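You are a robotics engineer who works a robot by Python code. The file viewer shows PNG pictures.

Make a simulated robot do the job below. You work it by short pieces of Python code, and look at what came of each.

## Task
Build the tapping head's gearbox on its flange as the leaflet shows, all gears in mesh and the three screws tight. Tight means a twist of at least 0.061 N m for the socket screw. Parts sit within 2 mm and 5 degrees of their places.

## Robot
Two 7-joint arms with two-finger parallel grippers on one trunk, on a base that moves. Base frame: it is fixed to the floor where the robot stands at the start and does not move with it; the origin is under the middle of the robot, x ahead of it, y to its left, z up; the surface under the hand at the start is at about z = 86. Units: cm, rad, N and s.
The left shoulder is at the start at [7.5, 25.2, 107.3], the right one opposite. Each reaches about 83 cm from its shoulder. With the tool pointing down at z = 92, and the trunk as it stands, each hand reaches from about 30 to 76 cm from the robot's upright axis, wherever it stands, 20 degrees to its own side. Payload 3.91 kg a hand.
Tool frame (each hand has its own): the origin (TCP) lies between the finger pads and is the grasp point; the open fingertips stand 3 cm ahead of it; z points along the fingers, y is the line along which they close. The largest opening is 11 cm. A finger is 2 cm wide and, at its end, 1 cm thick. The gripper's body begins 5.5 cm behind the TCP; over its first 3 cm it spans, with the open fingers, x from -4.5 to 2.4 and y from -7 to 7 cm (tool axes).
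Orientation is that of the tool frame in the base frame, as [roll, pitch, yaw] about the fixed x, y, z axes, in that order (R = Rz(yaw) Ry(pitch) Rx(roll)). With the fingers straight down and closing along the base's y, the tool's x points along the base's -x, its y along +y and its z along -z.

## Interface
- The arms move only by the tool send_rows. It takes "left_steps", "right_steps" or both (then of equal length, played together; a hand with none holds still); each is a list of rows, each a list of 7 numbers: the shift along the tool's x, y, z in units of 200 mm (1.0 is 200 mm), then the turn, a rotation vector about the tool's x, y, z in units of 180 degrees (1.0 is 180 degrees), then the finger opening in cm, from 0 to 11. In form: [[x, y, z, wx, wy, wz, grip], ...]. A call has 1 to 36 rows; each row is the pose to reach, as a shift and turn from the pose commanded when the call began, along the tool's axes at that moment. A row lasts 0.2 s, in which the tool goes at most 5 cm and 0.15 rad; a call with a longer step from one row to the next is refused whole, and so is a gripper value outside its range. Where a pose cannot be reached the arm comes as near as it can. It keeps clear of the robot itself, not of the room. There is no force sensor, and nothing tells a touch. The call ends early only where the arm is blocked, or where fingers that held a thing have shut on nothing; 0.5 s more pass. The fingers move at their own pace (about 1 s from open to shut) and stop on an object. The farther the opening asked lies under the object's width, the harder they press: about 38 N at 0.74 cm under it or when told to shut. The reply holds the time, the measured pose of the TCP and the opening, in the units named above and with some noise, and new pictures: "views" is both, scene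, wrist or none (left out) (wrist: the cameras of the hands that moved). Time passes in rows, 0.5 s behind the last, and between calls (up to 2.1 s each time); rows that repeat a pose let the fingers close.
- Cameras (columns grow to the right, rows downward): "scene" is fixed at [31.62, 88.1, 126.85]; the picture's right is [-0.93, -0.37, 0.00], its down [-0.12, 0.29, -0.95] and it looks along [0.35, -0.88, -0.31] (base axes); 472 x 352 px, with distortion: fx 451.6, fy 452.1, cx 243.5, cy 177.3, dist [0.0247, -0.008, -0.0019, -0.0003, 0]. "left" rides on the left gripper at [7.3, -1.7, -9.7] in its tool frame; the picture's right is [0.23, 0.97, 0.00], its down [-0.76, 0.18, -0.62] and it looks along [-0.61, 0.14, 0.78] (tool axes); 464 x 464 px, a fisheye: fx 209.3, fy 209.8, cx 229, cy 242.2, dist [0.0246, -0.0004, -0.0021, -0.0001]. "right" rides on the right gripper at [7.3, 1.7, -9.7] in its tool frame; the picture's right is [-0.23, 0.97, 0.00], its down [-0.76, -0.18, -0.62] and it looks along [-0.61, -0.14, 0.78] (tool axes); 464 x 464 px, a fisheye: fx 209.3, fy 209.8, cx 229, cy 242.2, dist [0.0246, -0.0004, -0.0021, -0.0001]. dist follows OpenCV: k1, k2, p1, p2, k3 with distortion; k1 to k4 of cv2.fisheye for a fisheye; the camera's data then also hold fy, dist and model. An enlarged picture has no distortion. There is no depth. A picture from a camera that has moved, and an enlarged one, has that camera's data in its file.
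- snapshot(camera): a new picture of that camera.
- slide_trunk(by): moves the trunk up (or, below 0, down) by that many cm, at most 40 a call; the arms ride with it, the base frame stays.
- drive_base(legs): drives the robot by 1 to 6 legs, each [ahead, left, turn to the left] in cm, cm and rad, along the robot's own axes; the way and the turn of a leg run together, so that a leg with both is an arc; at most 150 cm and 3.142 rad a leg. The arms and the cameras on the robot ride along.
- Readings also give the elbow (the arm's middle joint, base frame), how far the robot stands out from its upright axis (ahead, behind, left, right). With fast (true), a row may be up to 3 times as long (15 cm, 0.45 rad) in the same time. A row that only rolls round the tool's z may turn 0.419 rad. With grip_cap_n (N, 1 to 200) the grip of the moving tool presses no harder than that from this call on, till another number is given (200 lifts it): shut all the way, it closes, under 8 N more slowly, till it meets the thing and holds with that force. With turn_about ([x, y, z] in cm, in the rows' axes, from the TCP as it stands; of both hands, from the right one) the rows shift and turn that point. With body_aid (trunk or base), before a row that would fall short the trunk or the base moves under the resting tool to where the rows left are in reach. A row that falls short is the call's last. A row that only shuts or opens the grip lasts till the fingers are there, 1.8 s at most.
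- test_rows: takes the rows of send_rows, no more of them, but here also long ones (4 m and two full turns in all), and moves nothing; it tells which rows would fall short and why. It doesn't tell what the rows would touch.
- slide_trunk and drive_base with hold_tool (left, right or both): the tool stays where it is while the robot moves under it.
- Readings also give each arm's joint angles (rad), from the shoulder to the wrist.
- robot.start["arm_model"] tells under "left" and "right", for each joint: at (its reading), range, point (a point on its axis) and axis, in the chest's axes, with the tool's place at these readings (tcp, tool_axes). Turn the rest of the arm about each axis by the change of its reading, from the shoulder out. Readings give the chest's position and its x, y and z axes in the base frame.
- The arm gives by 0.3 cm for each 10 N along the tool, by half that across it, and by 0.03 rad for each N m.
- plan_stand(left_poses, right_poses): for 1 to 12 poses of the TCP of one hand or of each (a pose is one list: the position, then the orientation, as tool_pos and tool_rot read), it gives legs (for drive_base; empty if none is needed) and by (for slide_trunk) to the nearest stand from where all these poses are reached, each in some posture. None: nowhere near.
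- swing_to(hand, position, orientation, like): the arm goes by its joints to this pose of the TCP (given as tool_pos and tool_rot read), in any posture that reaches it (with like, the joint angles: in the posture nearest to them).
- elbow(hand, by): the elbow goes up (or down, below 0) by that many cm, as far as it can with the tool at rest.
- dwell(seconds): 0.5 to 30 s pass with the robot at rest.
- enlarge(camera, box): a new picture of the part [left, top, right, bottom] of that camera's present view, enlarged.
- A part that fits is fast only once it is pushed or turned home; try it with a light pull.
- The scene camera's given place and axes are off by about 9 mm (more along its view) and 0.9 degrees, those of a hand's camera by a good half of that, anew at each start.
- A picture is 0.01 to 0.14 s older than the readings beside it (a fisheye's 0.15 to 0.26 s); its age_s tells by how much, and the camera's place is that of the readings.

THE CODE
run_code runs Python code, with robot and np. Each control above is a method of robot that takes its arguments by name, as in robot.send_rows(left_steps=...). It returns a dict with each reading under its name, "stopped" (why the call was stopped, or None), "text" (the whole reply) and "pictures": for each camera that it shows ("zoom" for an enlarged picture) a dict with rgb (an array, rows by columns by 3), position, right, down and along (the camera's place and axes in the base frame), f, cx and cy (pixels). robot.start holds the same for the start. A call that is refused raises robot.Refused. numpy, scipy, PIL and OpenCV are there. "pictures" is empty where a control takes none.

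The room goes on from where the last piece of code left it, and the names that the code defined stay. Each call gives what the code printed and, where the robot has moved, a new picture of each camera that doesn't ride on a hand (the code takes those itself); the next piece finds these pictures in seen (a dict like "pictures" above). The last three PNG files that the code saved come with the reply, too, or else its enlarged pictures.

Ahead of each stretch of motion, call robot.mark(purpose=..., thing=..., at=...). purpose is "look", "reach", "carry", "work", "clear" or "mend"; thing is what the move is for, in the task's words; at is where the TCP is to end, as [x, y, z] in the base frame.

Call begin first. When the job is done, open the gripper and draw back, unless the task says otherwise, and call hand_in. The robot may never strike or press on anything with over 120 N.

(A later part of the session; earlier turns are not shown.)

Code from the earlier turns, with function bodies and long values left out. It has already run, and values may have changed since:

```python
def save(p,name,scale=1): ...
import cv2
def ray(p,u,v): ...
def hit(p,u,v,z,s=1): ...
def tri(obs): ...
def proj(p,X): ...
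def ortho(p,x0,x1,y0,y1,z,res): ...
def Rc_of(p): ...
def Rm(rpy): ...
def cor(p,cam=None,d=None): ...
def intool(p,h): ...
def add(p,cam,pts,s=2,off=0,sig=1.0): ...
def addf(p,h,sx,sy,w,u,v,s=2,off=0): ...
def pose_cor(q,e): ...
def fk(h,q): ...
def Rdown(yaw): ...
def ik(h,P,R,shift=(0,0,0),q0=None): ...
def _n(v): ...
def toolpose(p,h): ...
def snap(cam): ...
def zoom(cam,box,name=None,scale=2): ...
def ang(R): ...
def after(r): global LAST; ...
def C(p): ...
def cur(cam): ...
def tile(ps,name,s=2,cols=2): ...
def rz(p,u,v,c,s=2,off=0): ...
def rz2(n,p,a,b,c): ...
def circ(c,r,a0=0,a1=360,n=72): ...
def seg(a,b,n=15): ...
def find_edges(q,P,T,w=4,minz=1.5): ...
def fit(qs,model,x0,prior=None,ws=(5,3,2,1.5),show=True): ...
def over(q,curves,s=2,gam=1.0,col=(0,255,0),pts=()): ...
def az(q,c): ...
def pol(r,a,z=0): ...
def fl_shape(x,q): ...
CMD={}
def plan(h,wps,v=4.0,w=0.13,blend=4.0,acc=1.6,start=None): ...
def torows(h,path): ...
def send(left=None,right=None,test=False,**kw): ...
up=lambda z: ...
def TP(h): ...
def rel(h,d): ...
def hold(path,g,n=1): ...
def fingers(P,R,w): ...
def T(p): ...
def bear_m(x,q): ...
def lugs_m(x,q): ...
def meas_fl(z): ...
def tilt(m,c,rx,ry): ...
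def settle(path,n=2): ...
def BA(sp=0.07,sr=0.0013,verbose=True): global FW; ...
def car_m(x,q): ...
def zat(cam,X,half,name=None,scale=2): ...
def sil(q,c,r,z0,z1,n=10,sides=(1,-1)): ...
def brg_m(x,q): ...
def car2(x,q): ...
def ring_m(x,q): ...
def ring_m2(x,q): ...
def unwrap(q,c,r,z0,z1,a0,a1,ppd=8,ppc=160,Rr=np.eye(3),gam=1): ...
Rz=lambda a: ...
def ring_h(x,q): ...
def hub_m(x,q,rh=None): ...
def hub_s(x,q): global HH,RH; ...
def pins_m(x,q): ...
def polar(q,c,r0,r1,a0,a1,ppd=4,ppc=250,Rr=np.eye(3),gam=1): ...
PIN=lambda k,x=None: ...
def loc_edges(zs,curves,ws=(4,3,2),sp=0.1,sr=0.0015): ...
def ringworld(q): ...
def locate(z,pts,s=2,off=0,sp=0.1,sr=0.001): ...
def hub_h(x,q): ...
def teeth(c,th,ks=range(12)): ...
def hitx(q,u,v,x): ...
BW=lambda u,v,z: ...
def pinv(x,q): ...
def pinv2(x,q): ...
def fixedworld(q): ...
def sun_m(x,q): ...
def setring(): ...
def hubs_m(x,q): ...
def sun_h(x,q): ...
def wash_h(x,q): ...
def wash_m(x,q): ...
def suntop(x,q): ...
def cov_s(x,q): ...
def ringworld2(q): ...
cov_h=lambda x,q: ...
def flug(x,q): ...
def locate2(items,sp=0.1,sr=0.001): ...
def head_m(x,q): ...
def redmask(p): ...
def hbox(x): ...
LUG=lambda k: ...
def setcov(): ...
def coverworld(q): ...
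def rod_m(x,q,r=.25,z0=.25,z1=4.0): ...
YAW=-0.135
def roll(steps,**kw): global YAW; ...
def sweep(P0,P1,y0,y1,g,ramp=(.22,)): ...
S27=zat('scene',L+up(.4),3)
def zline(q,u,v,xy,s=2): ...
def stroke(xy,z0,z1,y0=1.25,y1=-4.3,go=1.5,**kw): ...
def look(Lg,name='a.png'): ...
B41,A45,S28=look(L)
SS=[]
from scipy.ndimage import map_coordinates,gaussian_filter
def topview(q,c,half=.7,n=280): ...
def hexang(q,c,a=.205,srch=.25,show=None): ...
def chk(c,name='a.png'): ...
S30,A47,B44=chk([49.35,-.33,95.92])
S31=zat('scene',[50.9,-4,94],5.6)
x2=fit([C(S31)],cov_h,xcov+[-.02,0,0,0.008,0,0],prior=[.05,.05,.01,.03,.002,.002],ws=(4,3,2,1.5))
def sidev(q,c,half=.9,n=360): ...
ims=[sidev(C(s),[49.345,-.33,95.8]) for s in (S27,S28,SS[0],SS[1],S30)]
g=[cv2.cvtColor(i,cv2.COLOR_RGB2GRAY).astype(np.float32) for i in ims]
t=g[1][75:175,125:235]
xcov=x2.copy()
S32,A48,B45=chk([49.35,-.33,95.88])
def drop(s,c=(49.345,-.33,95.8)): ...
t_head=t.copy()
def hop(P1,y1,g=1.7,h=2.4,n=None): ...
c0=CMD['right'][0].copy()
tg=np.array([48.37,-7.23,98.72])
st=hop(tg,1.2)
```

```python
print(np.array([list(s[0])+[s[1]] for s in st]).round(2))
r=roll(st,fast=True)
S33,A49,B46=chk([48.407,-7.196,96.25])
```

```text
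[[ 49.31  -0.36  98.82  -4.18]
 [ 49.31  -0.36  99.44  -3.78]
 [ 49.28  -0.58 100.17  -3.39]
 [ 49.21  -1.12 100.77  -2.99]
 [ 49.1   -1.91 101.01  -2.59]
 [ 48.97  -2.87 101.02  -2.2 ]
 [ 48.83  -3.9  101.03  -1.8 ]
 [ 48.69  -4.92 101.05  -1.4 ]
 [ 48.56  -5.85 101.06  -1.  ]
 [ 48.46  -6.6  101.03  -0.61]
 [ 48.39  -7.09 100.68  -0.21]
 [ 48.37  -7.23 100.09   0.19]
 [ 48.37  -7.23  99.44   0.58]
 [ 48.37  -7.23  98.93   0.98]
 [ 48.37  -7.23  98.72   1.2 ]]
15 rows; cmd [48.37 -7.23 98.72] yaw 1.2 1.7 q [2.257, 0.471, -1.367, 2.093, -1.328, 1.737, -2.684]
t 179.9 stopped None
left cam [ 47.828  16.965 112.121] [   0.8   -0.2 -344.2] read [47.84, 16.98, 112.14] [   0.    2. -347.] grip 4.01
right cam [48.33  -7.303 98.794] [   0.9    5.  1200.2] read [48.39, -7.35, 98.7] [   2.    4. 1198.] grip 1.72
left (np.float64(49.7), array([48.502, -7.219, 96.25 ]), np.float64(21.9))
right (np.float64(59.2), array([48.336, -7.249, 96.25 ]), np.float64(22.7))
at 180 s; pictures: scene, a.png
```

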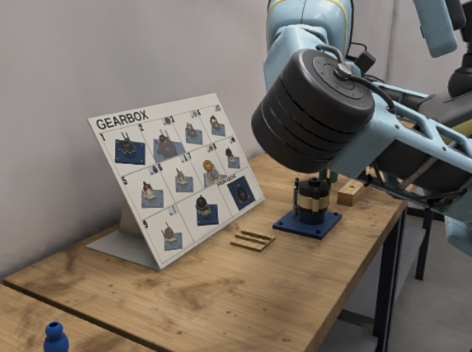

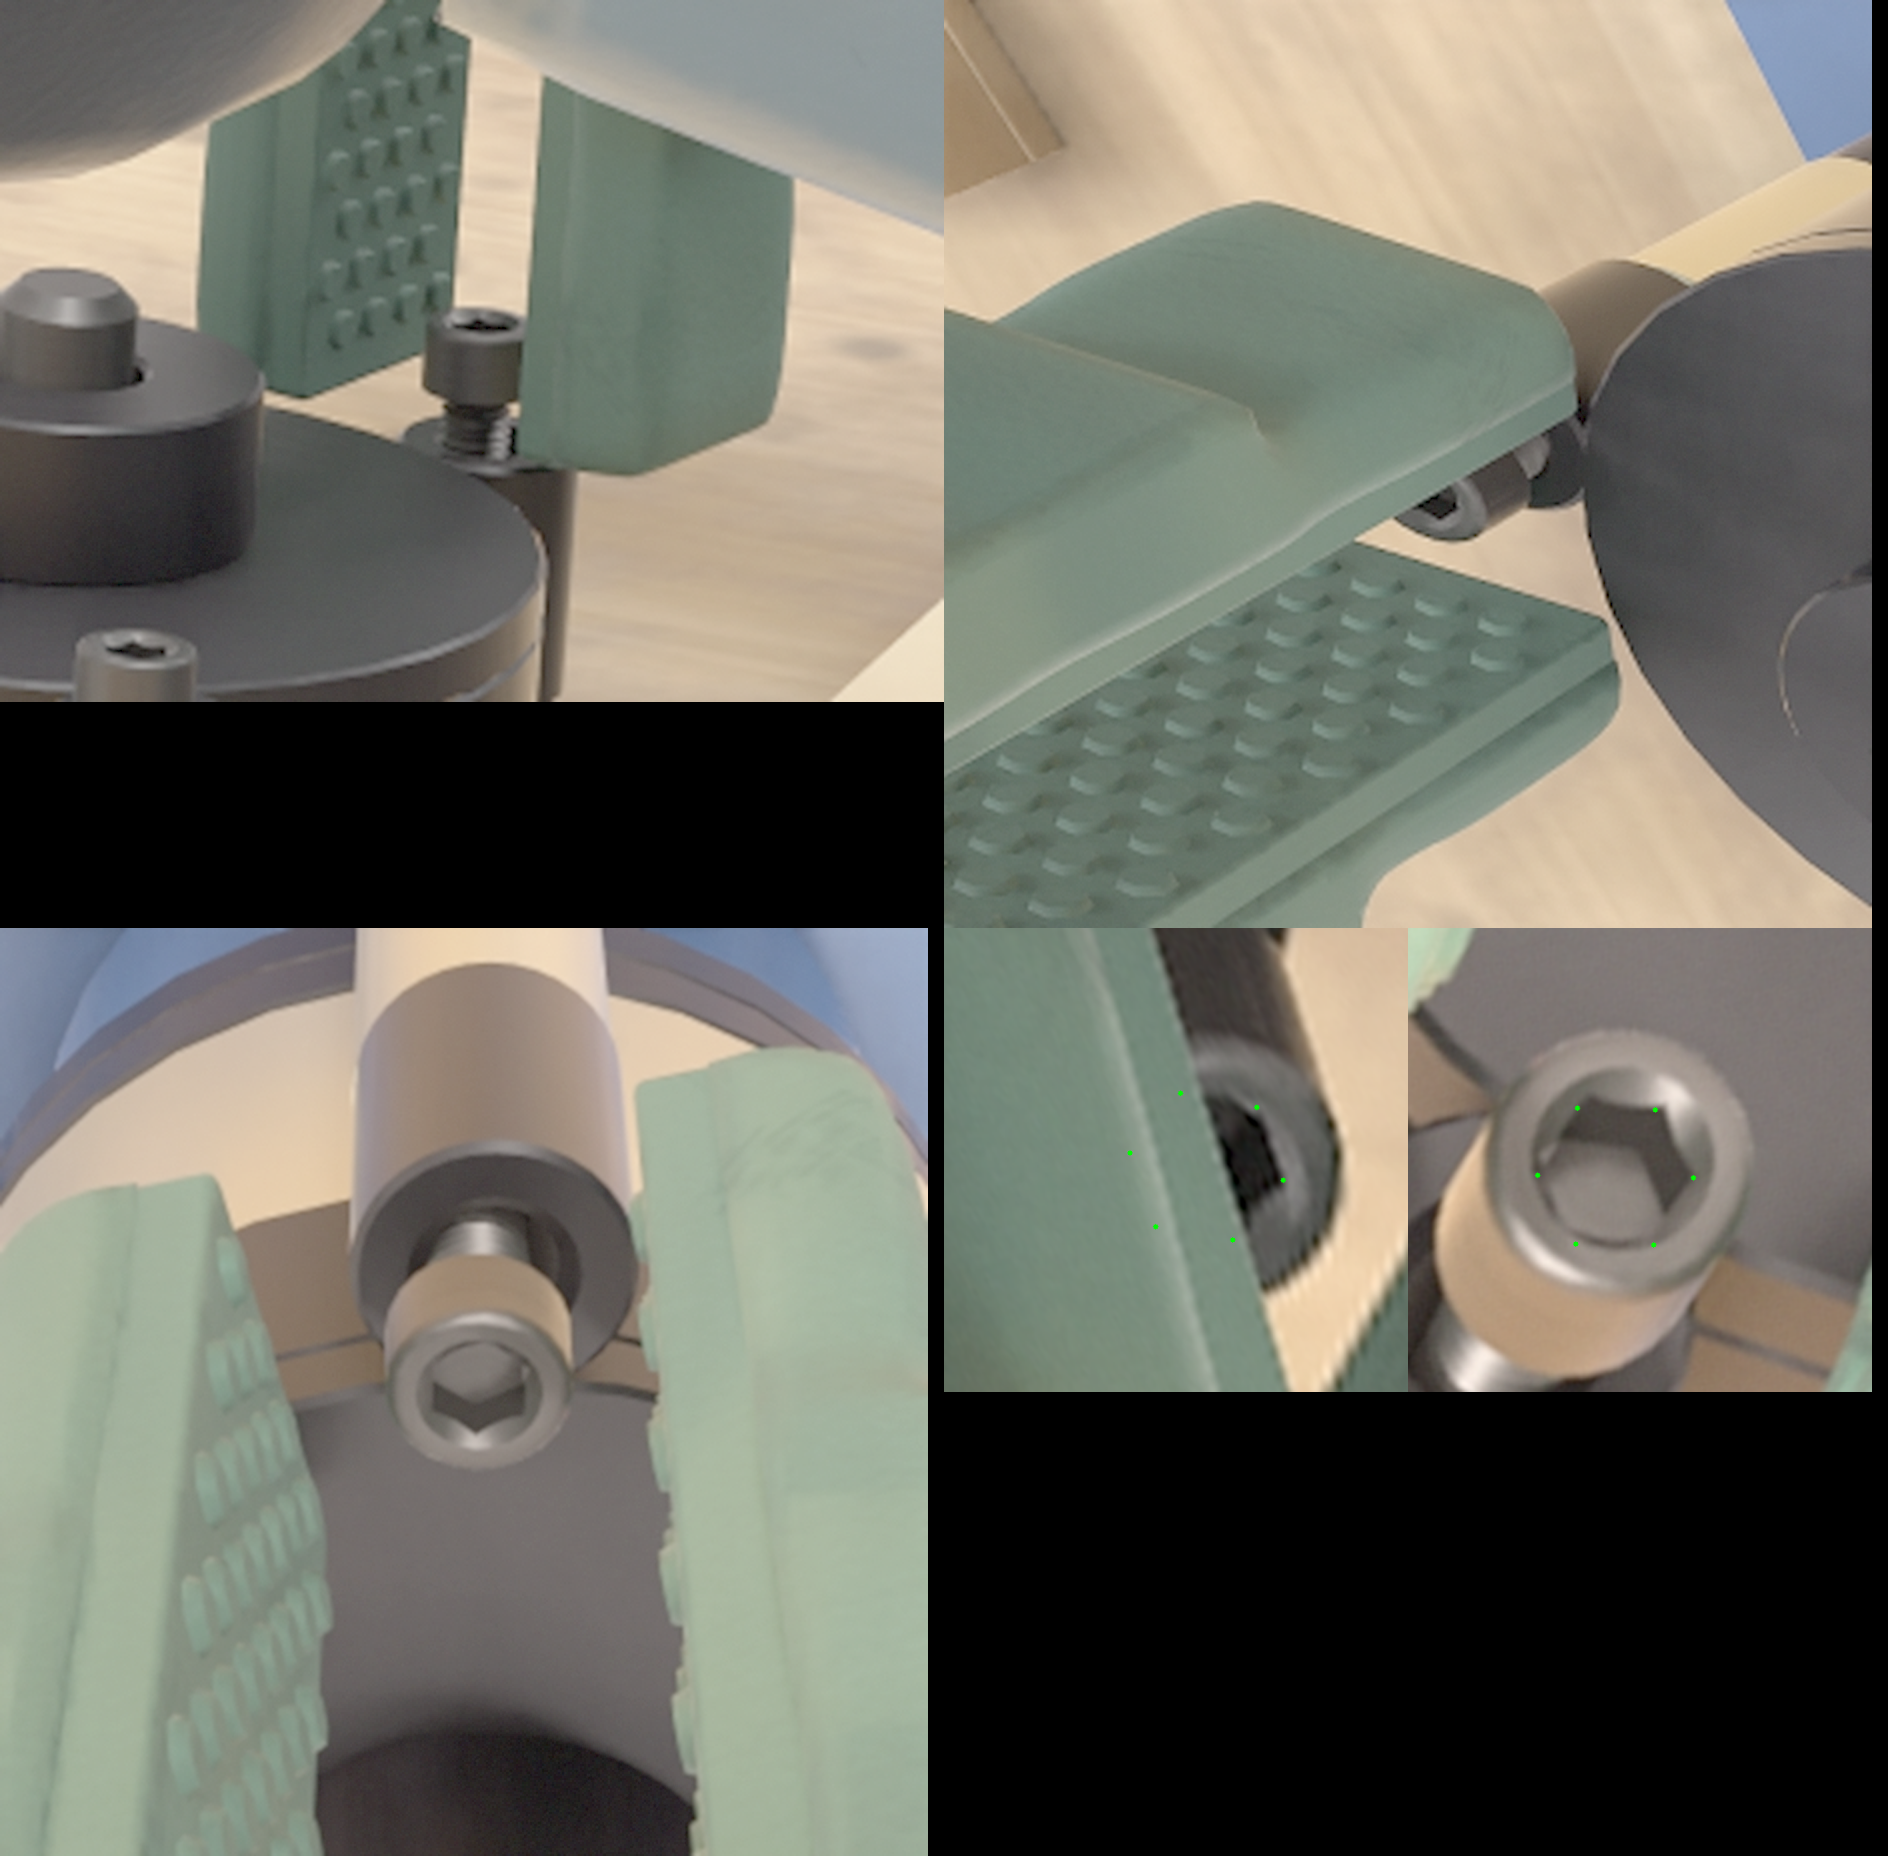

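```python
P,R=TP('right');print(R.T@(hit(C(B46),480,462,96.27,2)-P))
K2=(48.407,-7.196,95.8);ims=[drop(S33,K2)]
c0=CMD['right'][0].copy();B=np.array([48.38,-7.21,98.60])
robot.mark(purpose='work',thing='first screw',at=B.tolist())
r=roll([(c0,YAW,0.0)]+sweep(c0,B,YAW,-4.5,0.0),grip_cap_n=12)
S34,A50,B47=chk([48.407,-7.196,96.19]);ims.append(drop(S34,K2));tile(ims,'b.png',s=1)
```

```text
[-0.08   0.015  2.524]
head top z 96.000 side -0.627 match 0.37
16 rows; cmd [48.38 -7.21 98.6 ] yaw -4.5 0.0 q [2.794, 0.428, -1.939, 2.096, -1.056, 1.248, 2.831]
t 184.1 stopped None
left cam [ 47.789  16.985 112.132] [   0.7   -0.4 -344. ] read [47.8, 17.0, 112.15] [   0.    2. -347.] grip 4.01
right cam [48.316 -7.225 98.686] [  -2.    -5.3 1780.3] read [48.48, -7.24, 98.67] [  -1.   -4. 1781.] grip 0.68
left (np.float64(37.2), array([48.476, -7.294, 96.19 ]), np.float64(59.6))
right (np.float64(41.2), array([48.32 , -7.178, 96.19 ]), np.float64(31.4))
head top z 95.333 side 0.010 match 0.40
at 184 s; pictures: scene, a.png, b.png
```

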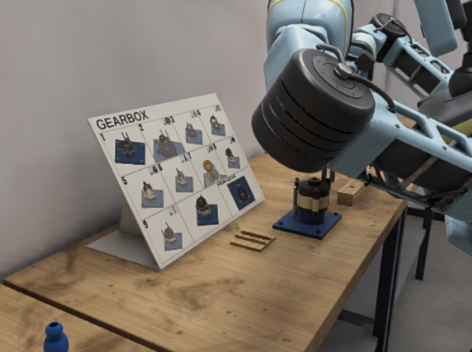

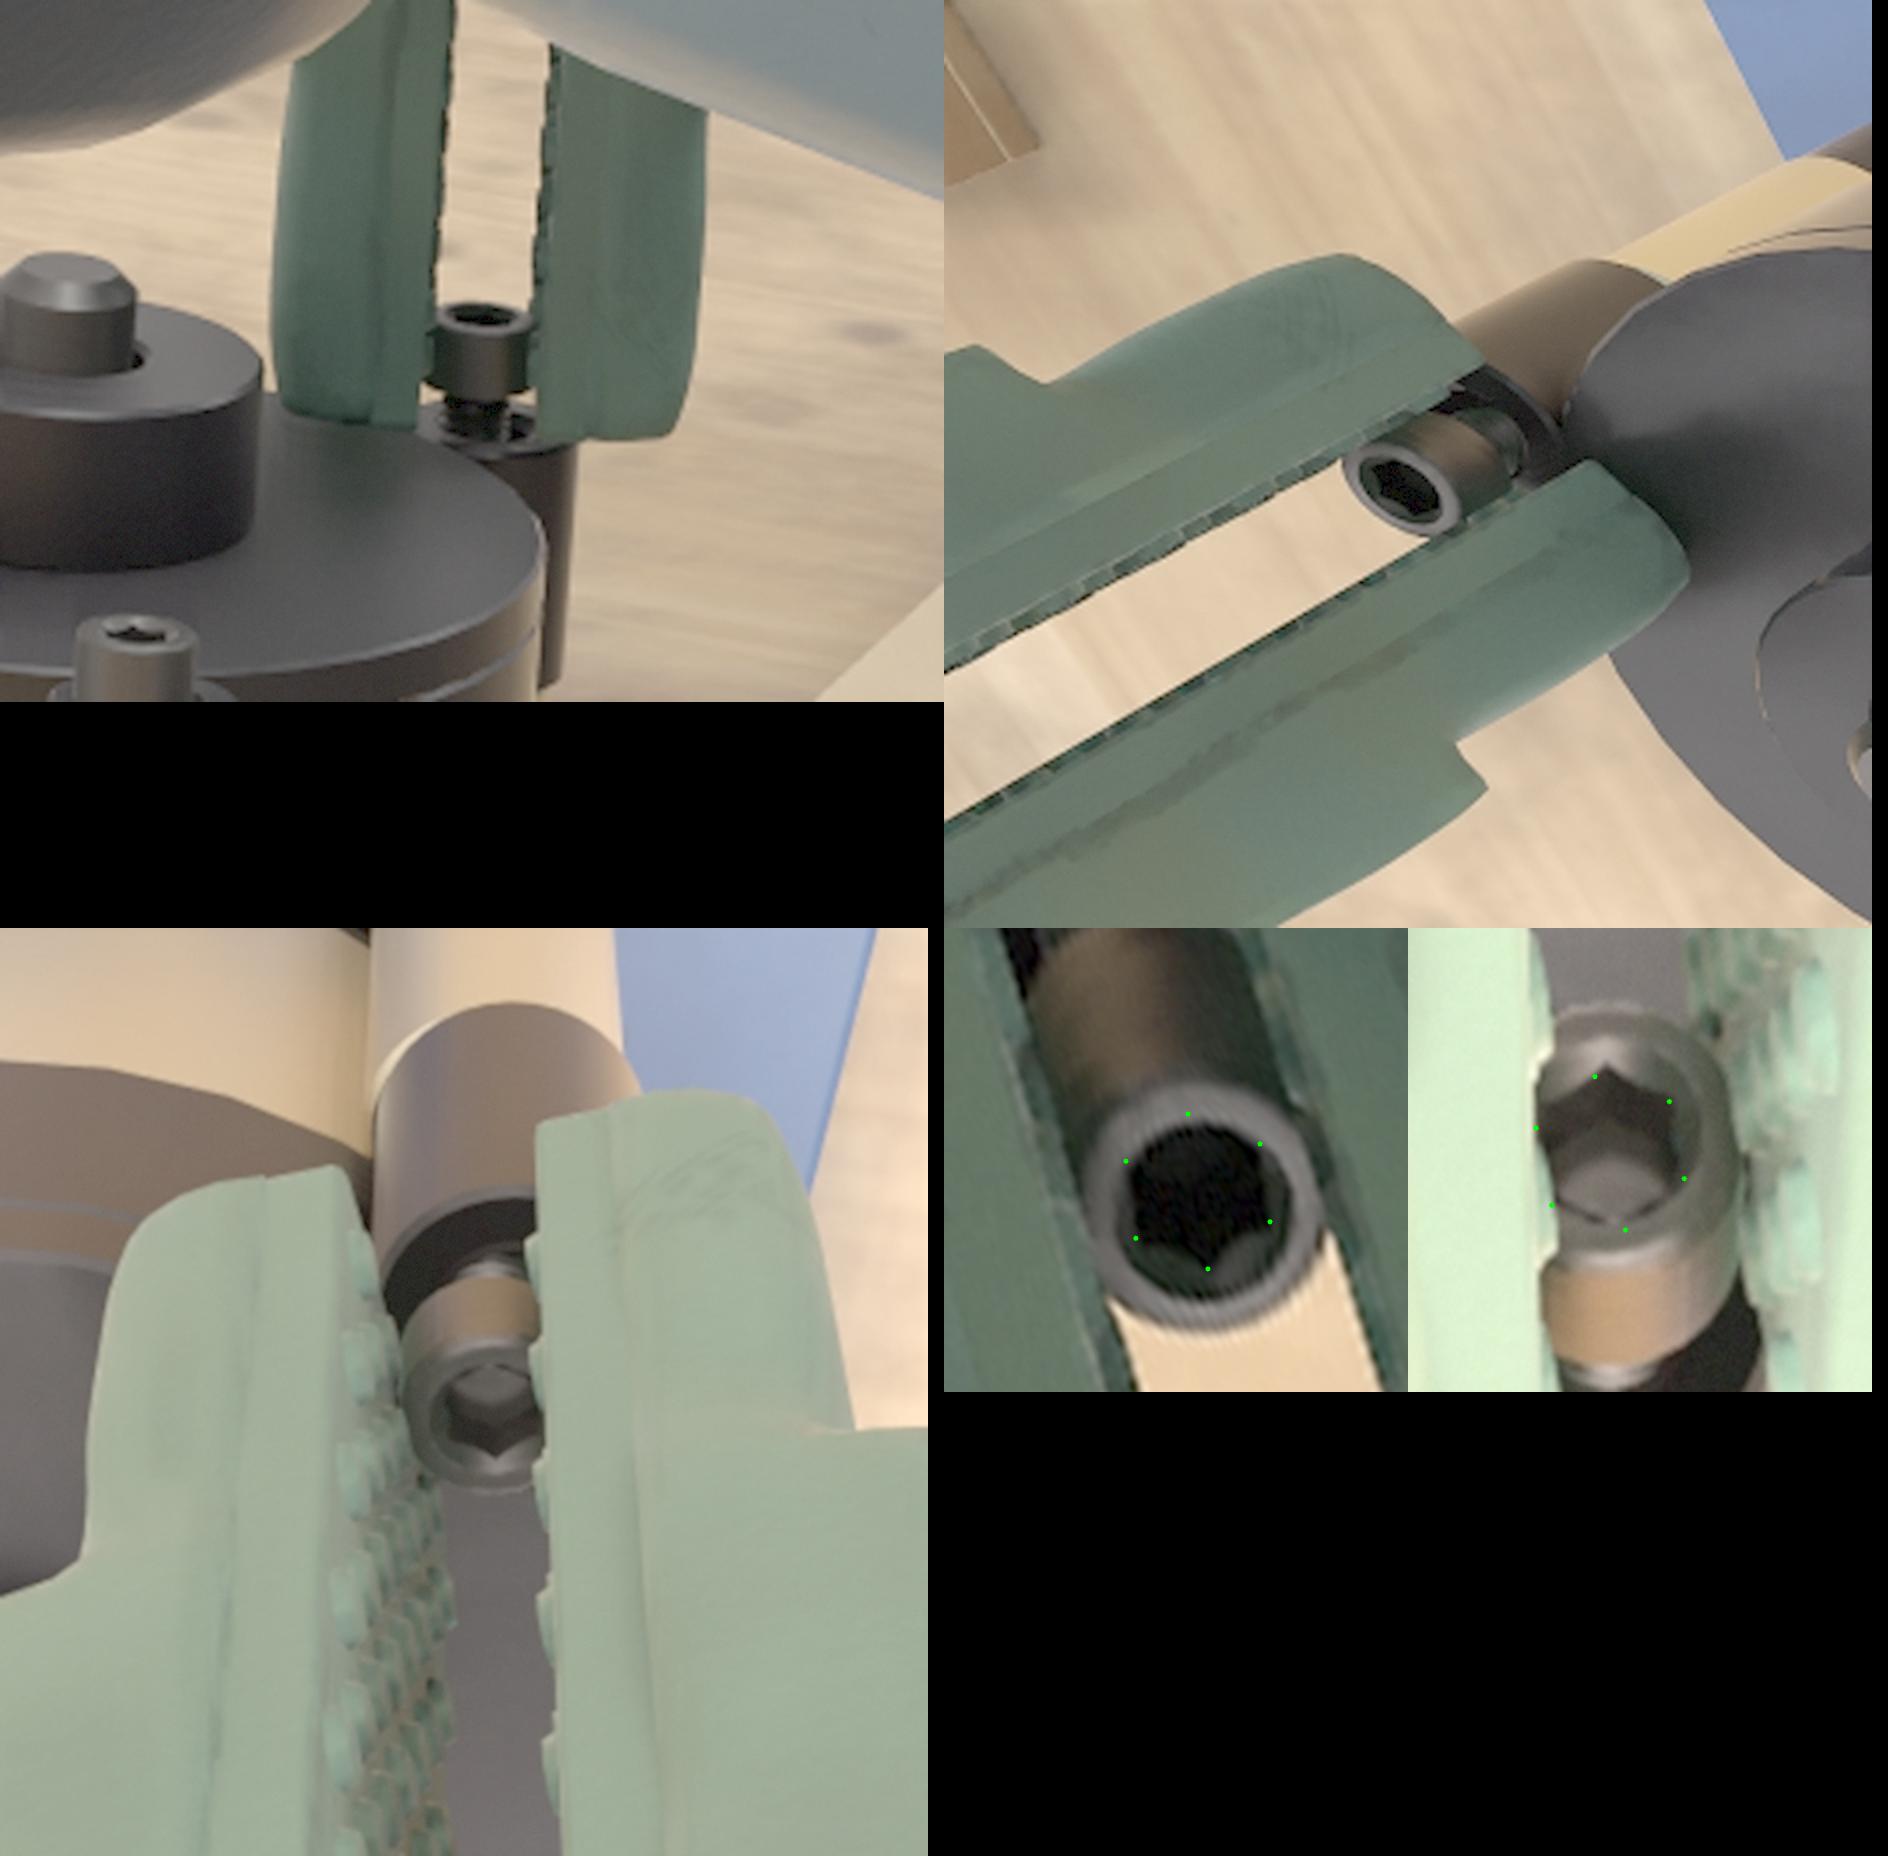

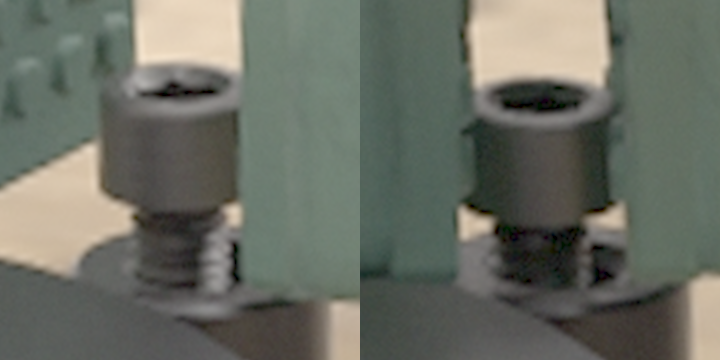

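```python
ims=[sidev(C(S33),K2),sidev(C(S34),K2)]
for i in range(4):
    r=stroke([48.38,-7.21],98.64-.01*i,98.57,y0=1.25,y1=-4.5)
    s=zat('scene',np.array(K2),2.9);ims.append(sidev(C(s),K2))
    if r['stopped'] or not .5<r['right_grip_width']<.9: break
tile(ims,'b.png',s=1,cols=6)
S35,A51,B48=chk([48.407,-7.196,95.90])
```

```text
32 rows; cmd [48.38 -7.21 98.57] yaw -4.5 0.0 q [2.758, 0.44, -1.897, 2.093, -1.075, 1.283, 2.852]
t 192.0 stopped None
left cam [ 47.818  16.928 112.131] [   1.2   -0.2 -344.3] read [47.73, 16.92, 112.17] [   0.    2. -347.] grip 4.01
right cam [48.316 -7.211 98.677] [  -0.4   -1.1 1776.1] read [48.49, -7.22, 98.66] [  -0.    2. 1778.] grip 0.73
32 rows; cmd [48.38 -7.21 98.57] yaw -4.5 0.0 q [2.758, 0.442, -1.895, 2.093, -1.075, 1.285, 2.85]
t 200.1 stopped None
left cam [ 47.808  16.964 112.141] [   0.8   -0.3 -344.2] read [47.72, 16.95, 112.18] [   0.    2. -347.] grip 4.01
right cam [48.453 -7.144 98.735] [   3.4    1.3 1776.2] read [48.48, -7.2, 98.67] [   1.    1. 1779.] grip 0.71
32 rows; cmd [48.38 -7.21 98.57] yaw -4.5 0.0 q [2.738, 0.447, -1.883, 2.096, -1.087, 1.29, 2.862]
t 208.0 stopped None
left cam [ 47.808  17.004 112.121] [   0.6   -0.2 -344. ] read [47.85, 17.09, 112.16] [   0.    2. -347.] grip 4.01
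right cam [48.463 -7.07  98.784] [   5.9    1.4 1774.7] read [48.36, -7.12, 98.66] [   5.    2. 1773.] grip 0.72
32 rows; cmd [48.38 -7.21 98.57] yaw -4.5 0.0 q [2.731, 0.45, -1.871, 2.096, -1.093, 1.302, 2.859]
t 216.5 stopped None
left cam [ 47.829  16.964 112.132] [   0.8   -0.3 -344.2] read [47.87, 17.05, 112.18] [   0.    2. -347.] grip 4.01
right cam [48.366 -7.098 98.629] [   3.9    1.  1781.4] read [48.42, -7.25, 98.59] [   1.   -0. 1781.] grip 0.71
left (np.float64(41.8), array([48.485, -7.259, 95.9  ]), np.float64(61.1))
right (np.float64(38.5), array([48.373, -7.085, 95.9  ]), np.float64(31.6))
at 217 s; pictures: scene, a.png
```

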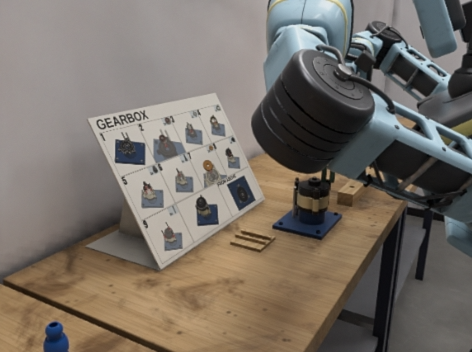

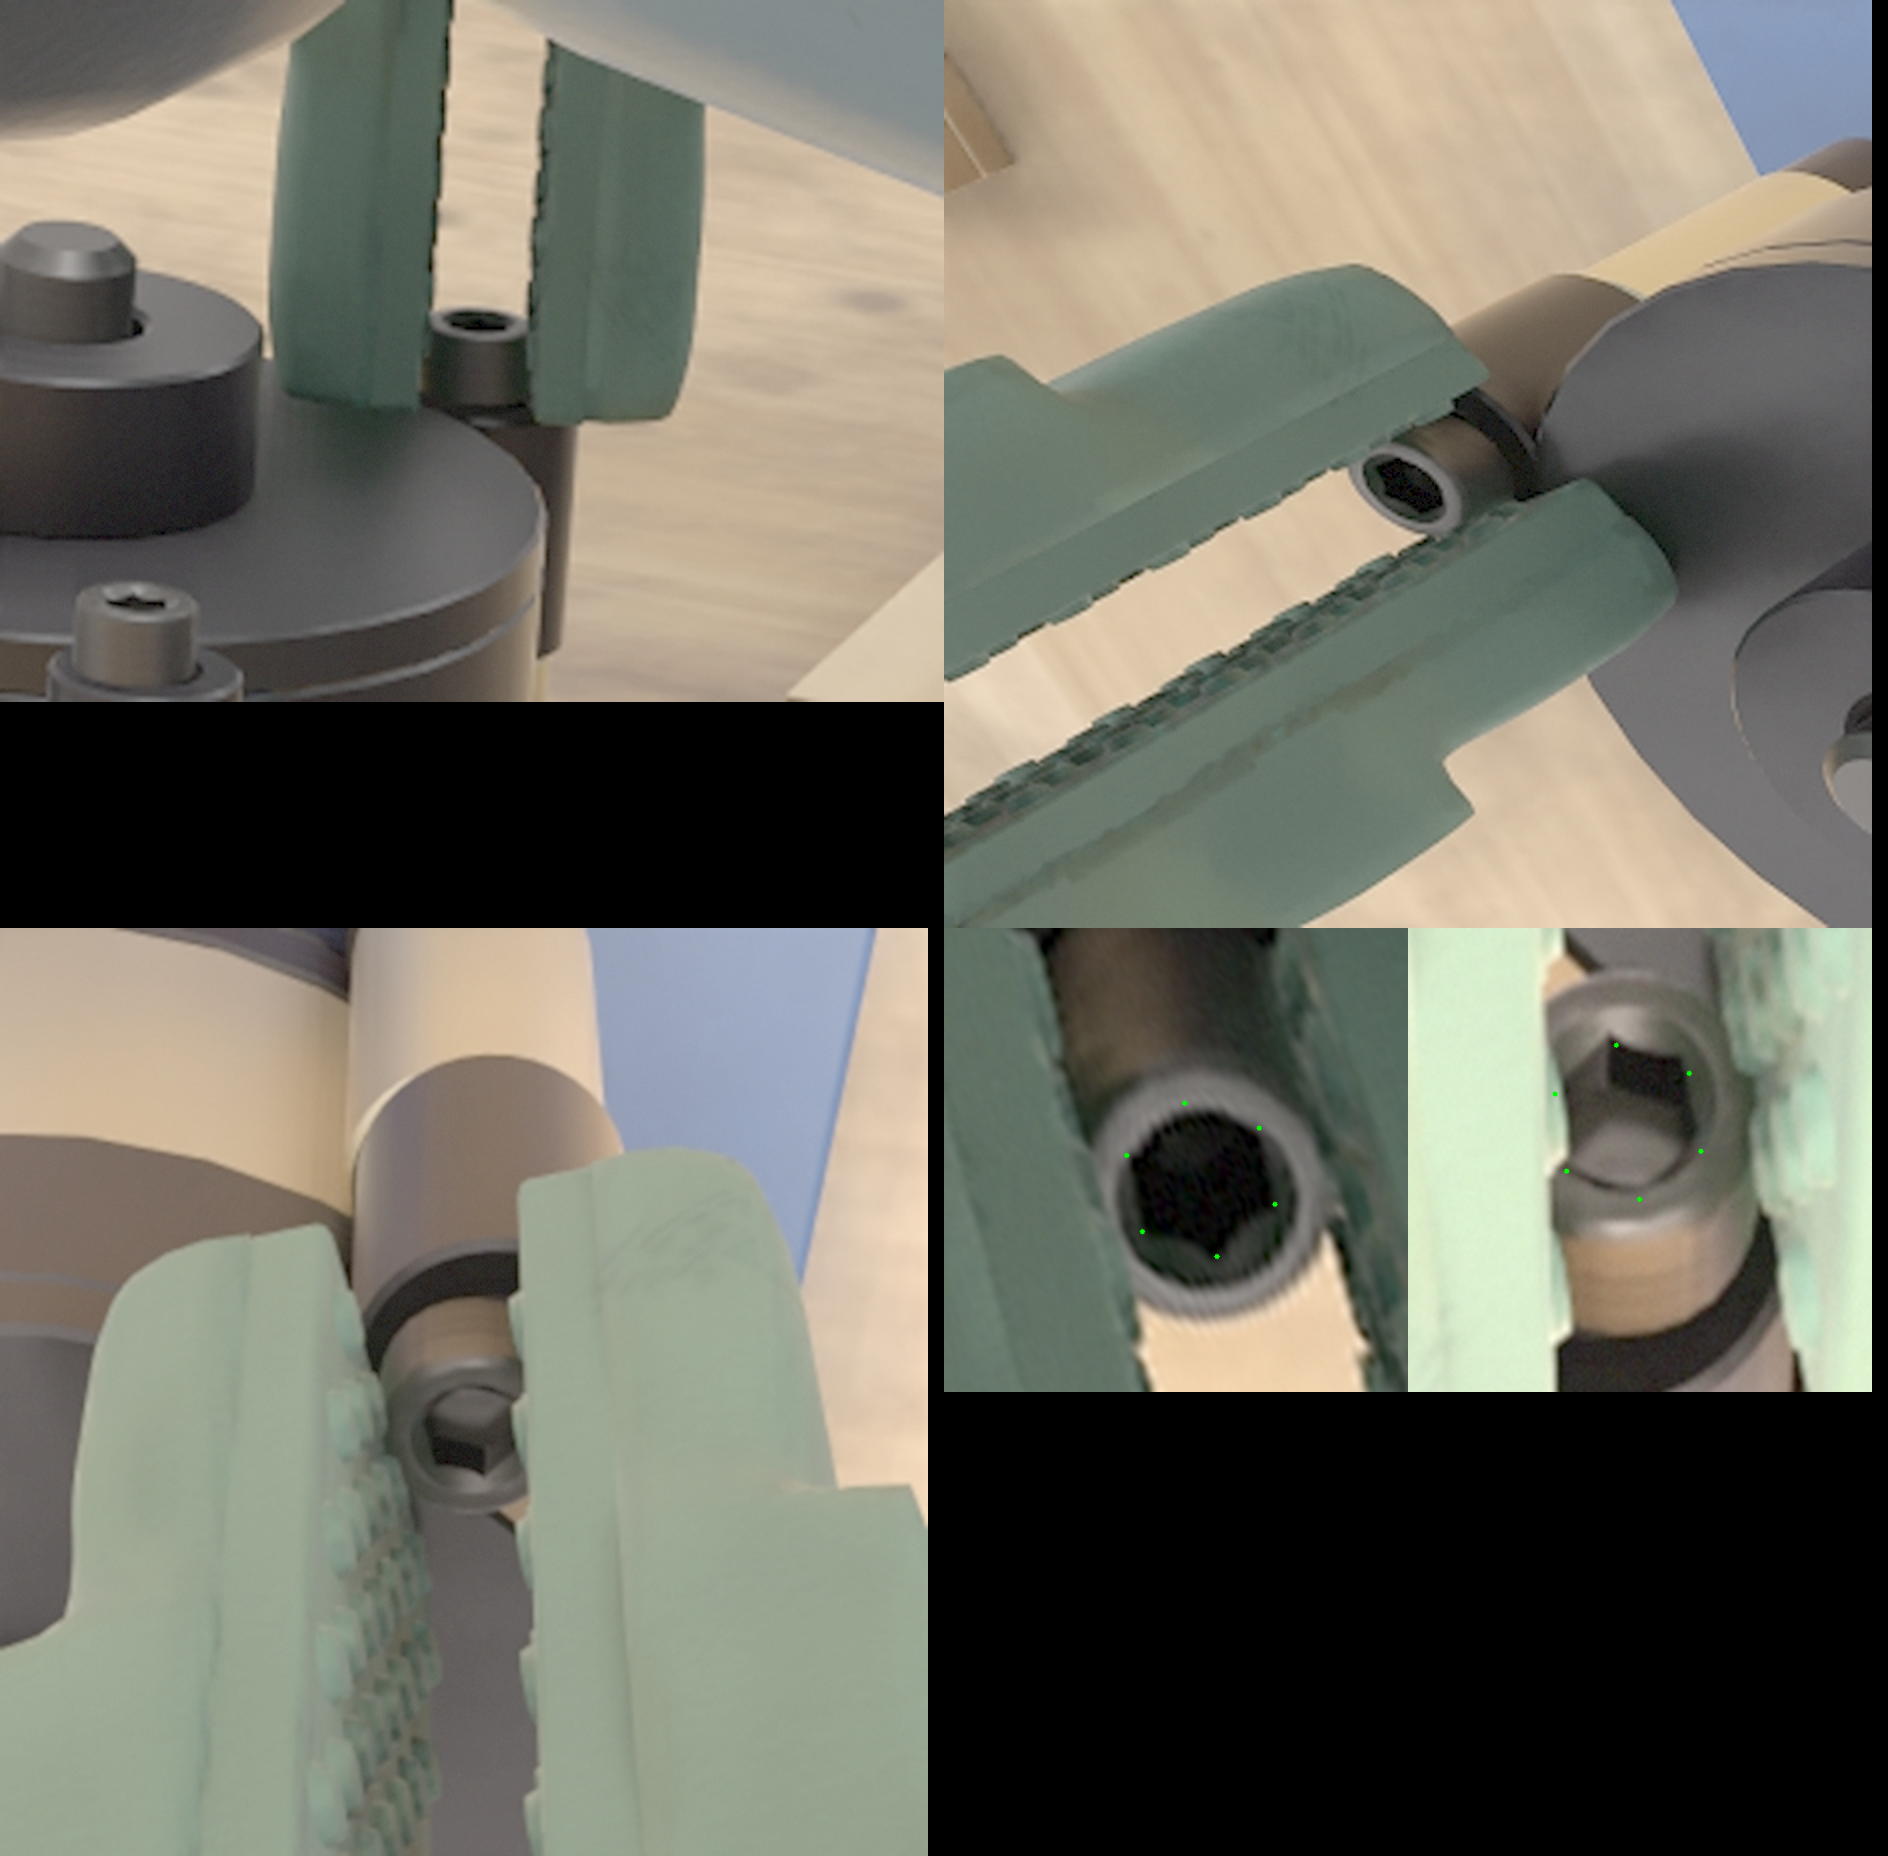

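View b.png

```text
The path b.png is not an absolute path, it should start with `/`. Maybe you meant /b.png?
```

```python
tile(ims,'c.png',s=1,cols=6)
def toprow(i):
    g=i[:,165:195].mean((1,2));k=np.argmin(np.diff(gaussian_filter(g,2))[:220]);return round(96.7-(k+.5)*1.8/359,3)
print([toprow(i) for i in ims])
```

```text
[np.float64(96.286), np.float64(96.301), np.float64(96.221), np.float64(96.151), np.float64(96.081), np.float64(95.996)]
at 217 s; pictures: none, as the robot has not moved
```

```python
c0=CMD['right'][0].copy()
robot.mark(purpose='clear',thing='first screw',at=c0.tolist())
r=roll([(c0,YAW,1.7)])
tg=np.array([54.77,-4.60,98.72])
robot.mark(purpose='reach',thing='second screw',at=tg.tolist())
r=roll(hop(tg,1.25),fast=True)
K0=(54.82,-4.58,95.8)
S36,A52,B49=chk([54.82,-4.58,96.25])
```

```text
1 rows; cmd [48.38 -7.21 98.57] yaw -4.5 1.7 q [2.733, 0.45, -1.869, 2.096, -1.091, 1.304, 2.859]
t 217.9 stopped None
left cam [ 47.8    16.965 112.133] [   0.8   -0.4 -344.1] read [47.84, 17.06, 112.18] [   0.    2. -347.] grip 4.01
right cam [48.333 -7.261 98.694] [   4.6    2.  1781.8] read [48.36, -7.35, 98.59] [   1.    2. 1781.] grip 1.68
15 rows; cmd [54.77 -4.6  98.72] yaw 1.25 1.7 q [2.234, 0.368, -1.386, 1.826, -1.408, 1.759, -2.909]
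t 221.2 stopped None
left cam [ 47.8    16.974 112.133] [   0.7   -0.5 -344.1] read [47.85, 17.06, 112.18] [   0.    2. -347.] grip 4.01
right cam [54.751 -4.638 98.82 ] [   1.3    2.2 1252. ] read [54.85, -4.57, 98.7] [   0.    2. 1253.] grip 1.68
left (np.float64(40.2), array([55.097, -4.646, 96.25 ]), np.float64(17.6))
right (np.float64(2.2), array([54.786, -4.611, 96.25 ]), np.float64(24.8))
at 221 s; pictures: scene, a.png
```

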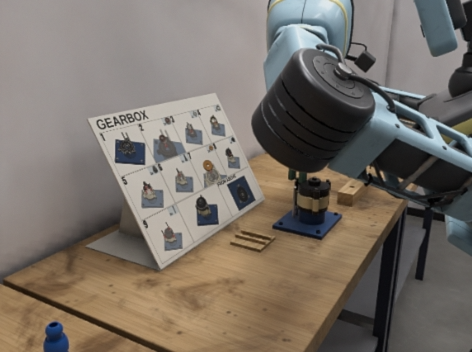

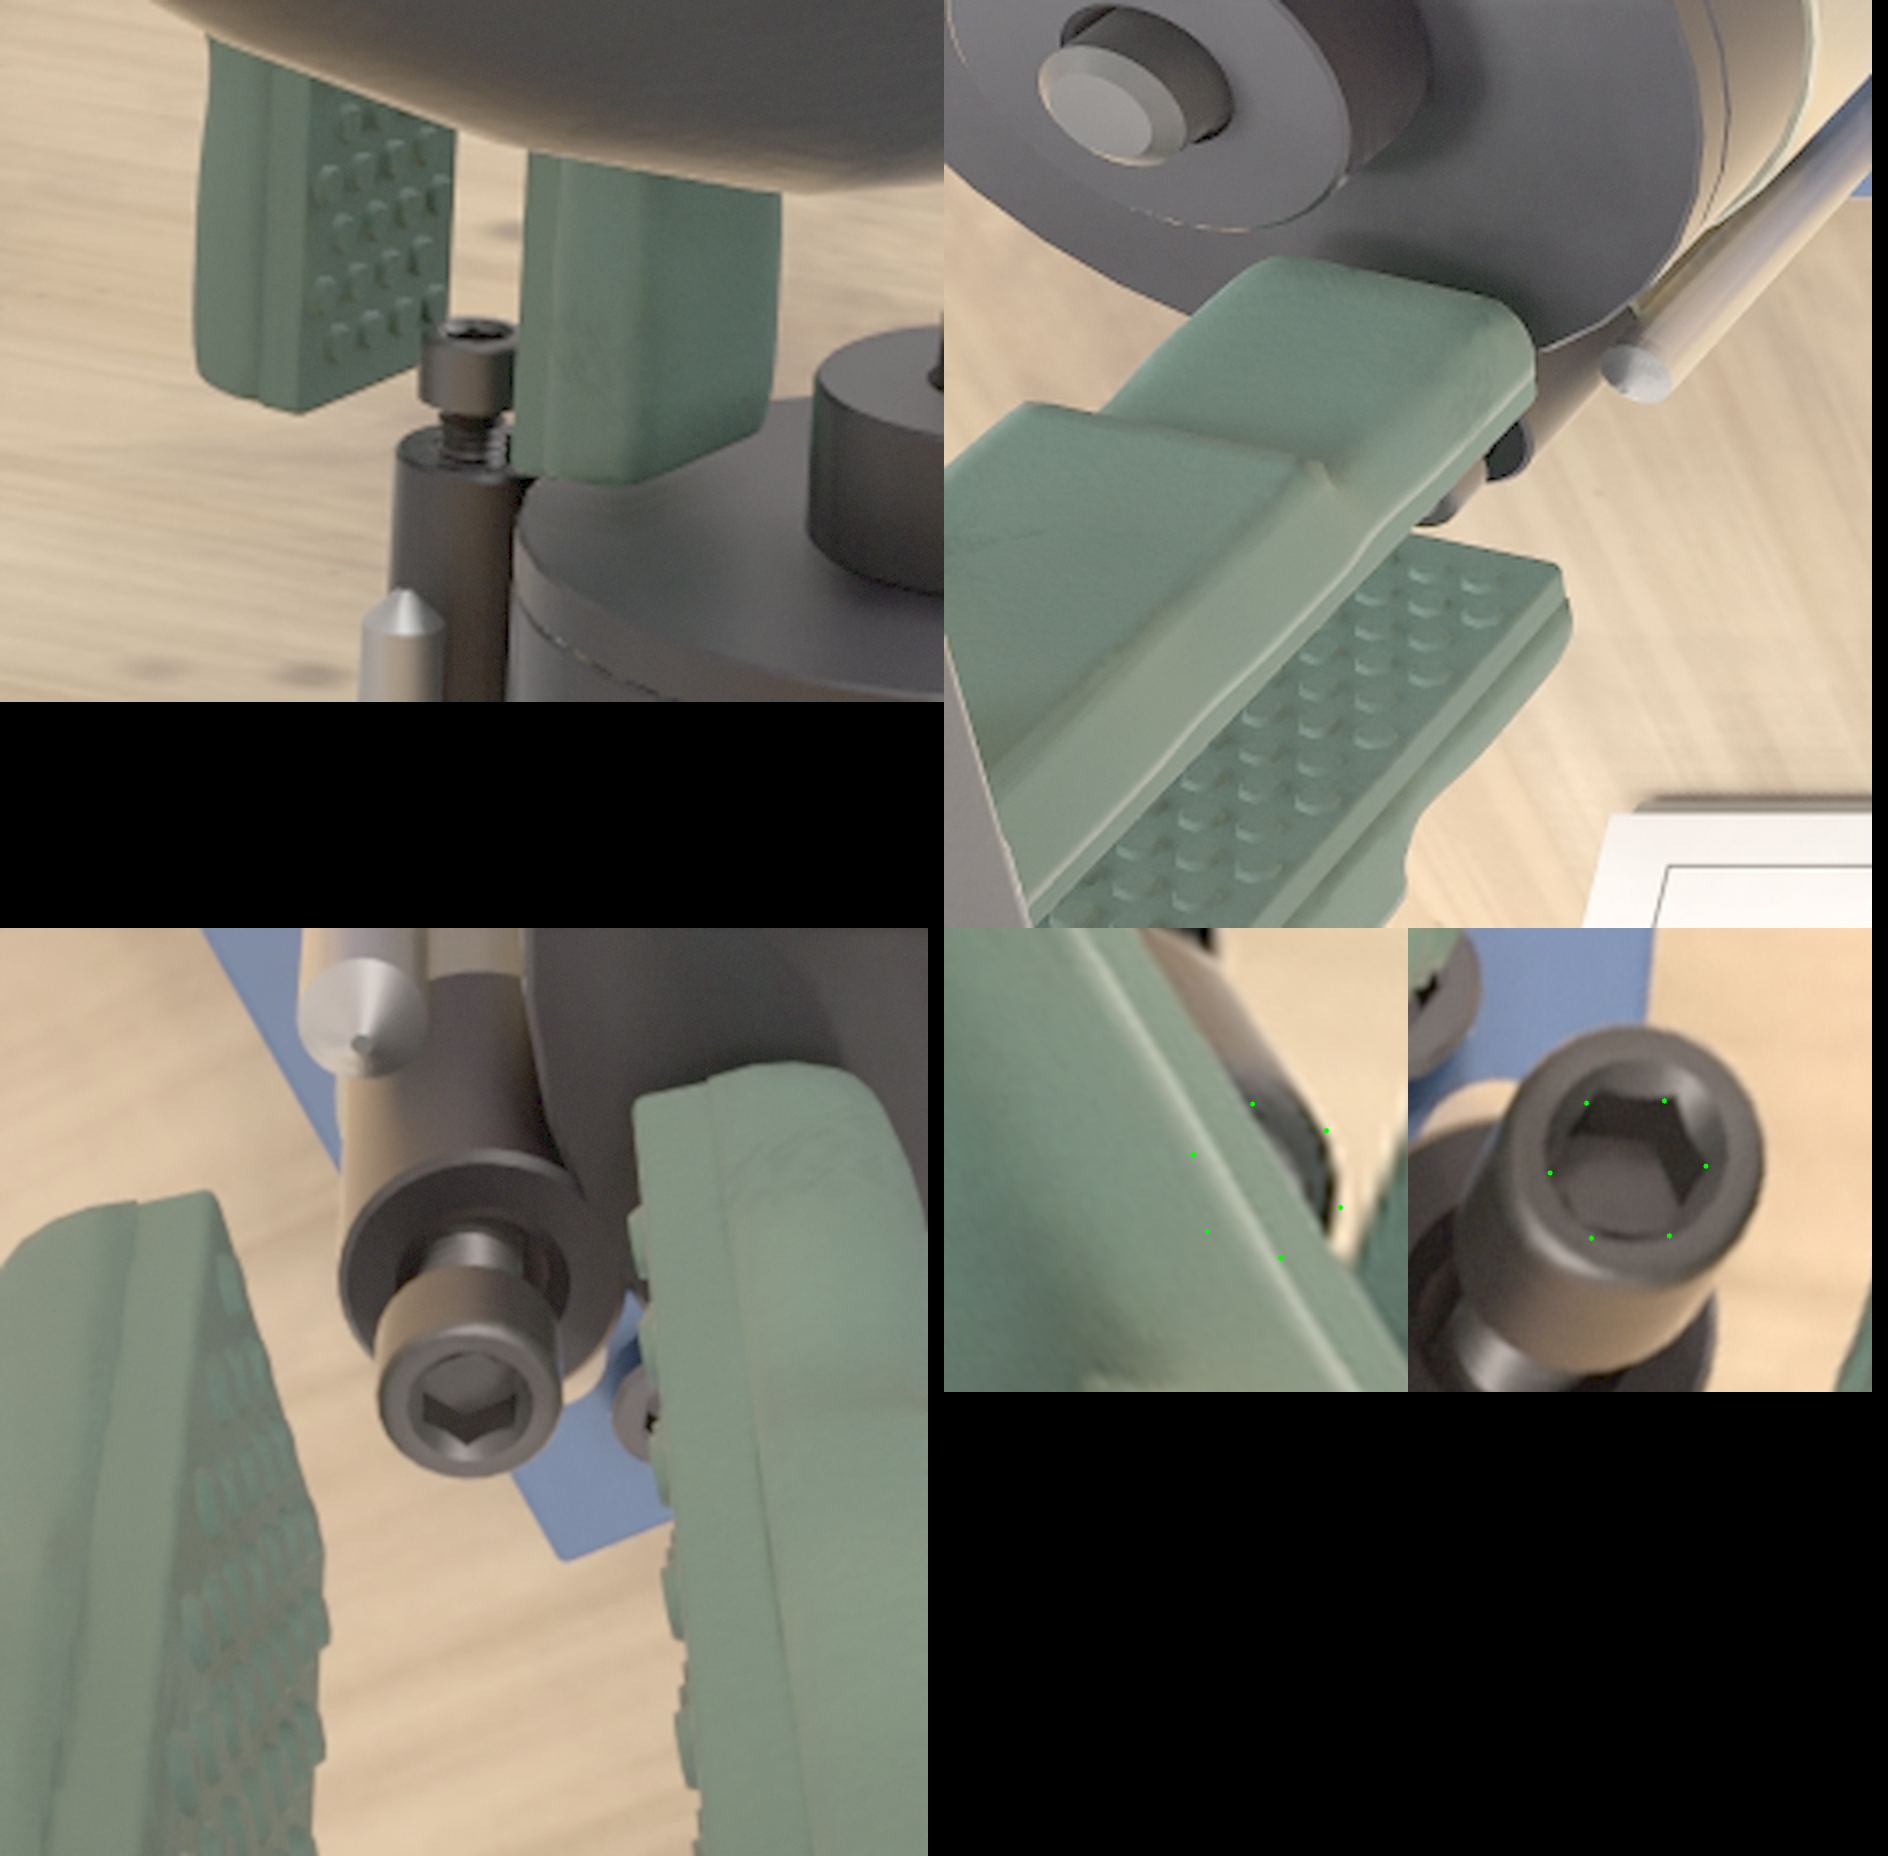

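```python
ims=[sidev(C(S31),K0)];print(toprow(ims[0]))
c0=CMD['right'][0].copy();B=np.array([54.78,-4.59,98.60])
robot.mark(purpose='work',thing='second screw',at=B.tolist())
r=roll([(c0,YAW,0.0)]+sweep(c0,B,YAW,-4.6,0.0),grip_cap_n=12)
s=zat('scene',np.array(K0),2.9);ims.append(sidev(C(s),K0));print(toprow(ims[-1]))
for i in range(4):
    if r['stopped'] or not .5<r['right_grip_width']<.9 or not .045<toprow(ims[-2])-toprow(ims[-1])<.105: print('halt');break
    r=stroke([54.78,-4.59],98.64-.01*i,98.57,y0=1.2,y1=-4.6)
    s=zat('scene',np.array(K0),2.9);ims.append(sidev(C(s),K0));print(toprow(ims[-1]))
S37,A53,B50=chk([54.82,-4.58,95.90])
tile(ims,'b.png',s=1,cols=3)
```

```text
96.382
17 rows; cmd [54.78 -4.59 98.6 ] yaw -4.6 0.0 q [2.686, 0.34, -1.908, 1.833, -1.084, 1.325, 2.81]
t 225.7 stopped None
left cam [ 47.844  17.117 112.036] [   2.3   -1.  -345.7] read [47.88, 17.09, 112.17] [   0.    2. -347.] grip 4.01
right cam [54.821 -4.601 98.713] [   5.3   -3.4 1675.5] read [54.81, -4.55, 98.62] [   4.   -2. 1674.] grip 0.68
96.286
32 rows; cmd [54.78 -4.59 98.57] yaw -4.6 0.0 q [2.681, 0.34, -1.908, 1.834, -1.087, 1.323, 2.812]
t 233.5 stopped None
left cam [ 47.845  17.099 112.027] [   2.4   -1.2 -345.7] read [47.88, 17.07, 112.16] [   0.    2. -347.] grip 4.01
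right cam [54.824 -4.598 98.734] [   6.7   -4.2 1674.8] read [54.8, -4.55, 98.64] [   6.   -2. 1674.] grip 0.74
96.221
32 rows; cmd [54.78 -4.59 98.57] yaw -4.6 0.0 q [2.67, 0.342, -1.894, 1.833, -1.098, 1.335, 2.817]
t 241.5 stopped None
left cam [ 47.843  17.099 112.045] [   2.3   -1.  -345.6] read [47.88, 17.07, 112.17] [   0.    2. -347.] grip 4.01
right cam [54.821 -4.592 98.694] [   4.    -4.5 1676.9] read [54.8, -4.54, 98.61] [   4.   -2. 1676.] grip 0.72
96.151
32 rows; cmd [54.78 -4.59 98.57] yaw -4.6 0.0 q [2.663, 0.342, -1.887, 1.826, -1.096, 1.347, 2.81]
t 249.6 stopped None
left cam [ 47.816  17.079 112.057] [   2.4   -1.2 -345.7] read [47.85, 17.05, 112.19] [   0.    2. -347.] grip 4.01
right cam [54.848 -4.589 98.728] [   2.9    3.8 1681.4] read [54.9, -4.59, 98.57] [   1.    3. 1683.] grip 0.74
96.066
32 rows; cmd [54.78 -4.59 98.57] yaw -4.6 0.0 q [2.651, 0.347, -1.871, 1.829, -1.11, 1.356, 2.815]
t 258.2 stopped None
left cam [ 47.825  17.089 112.046] [   2.5   -1.1 -345.8] read [47.86, 17.06, 112.18] [   0.    2. -347.] grip 4.01
right cam [54.845 -4.617 98.708] [   3.9    1.4 1683.6] read [54.9, -4.61, 98.56] [   3.    1. 1684.] grip 0.72
95.996
left (np.float64(42.6), array([54.818, -4.407, 95.9  ]), np.float64(25.5))
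right (np.float64(39.6), array([54.851, -4.5  , 95.9  ]), np.float64(37.5))
at 258 s; pictures: scene, a.png, b.png
```

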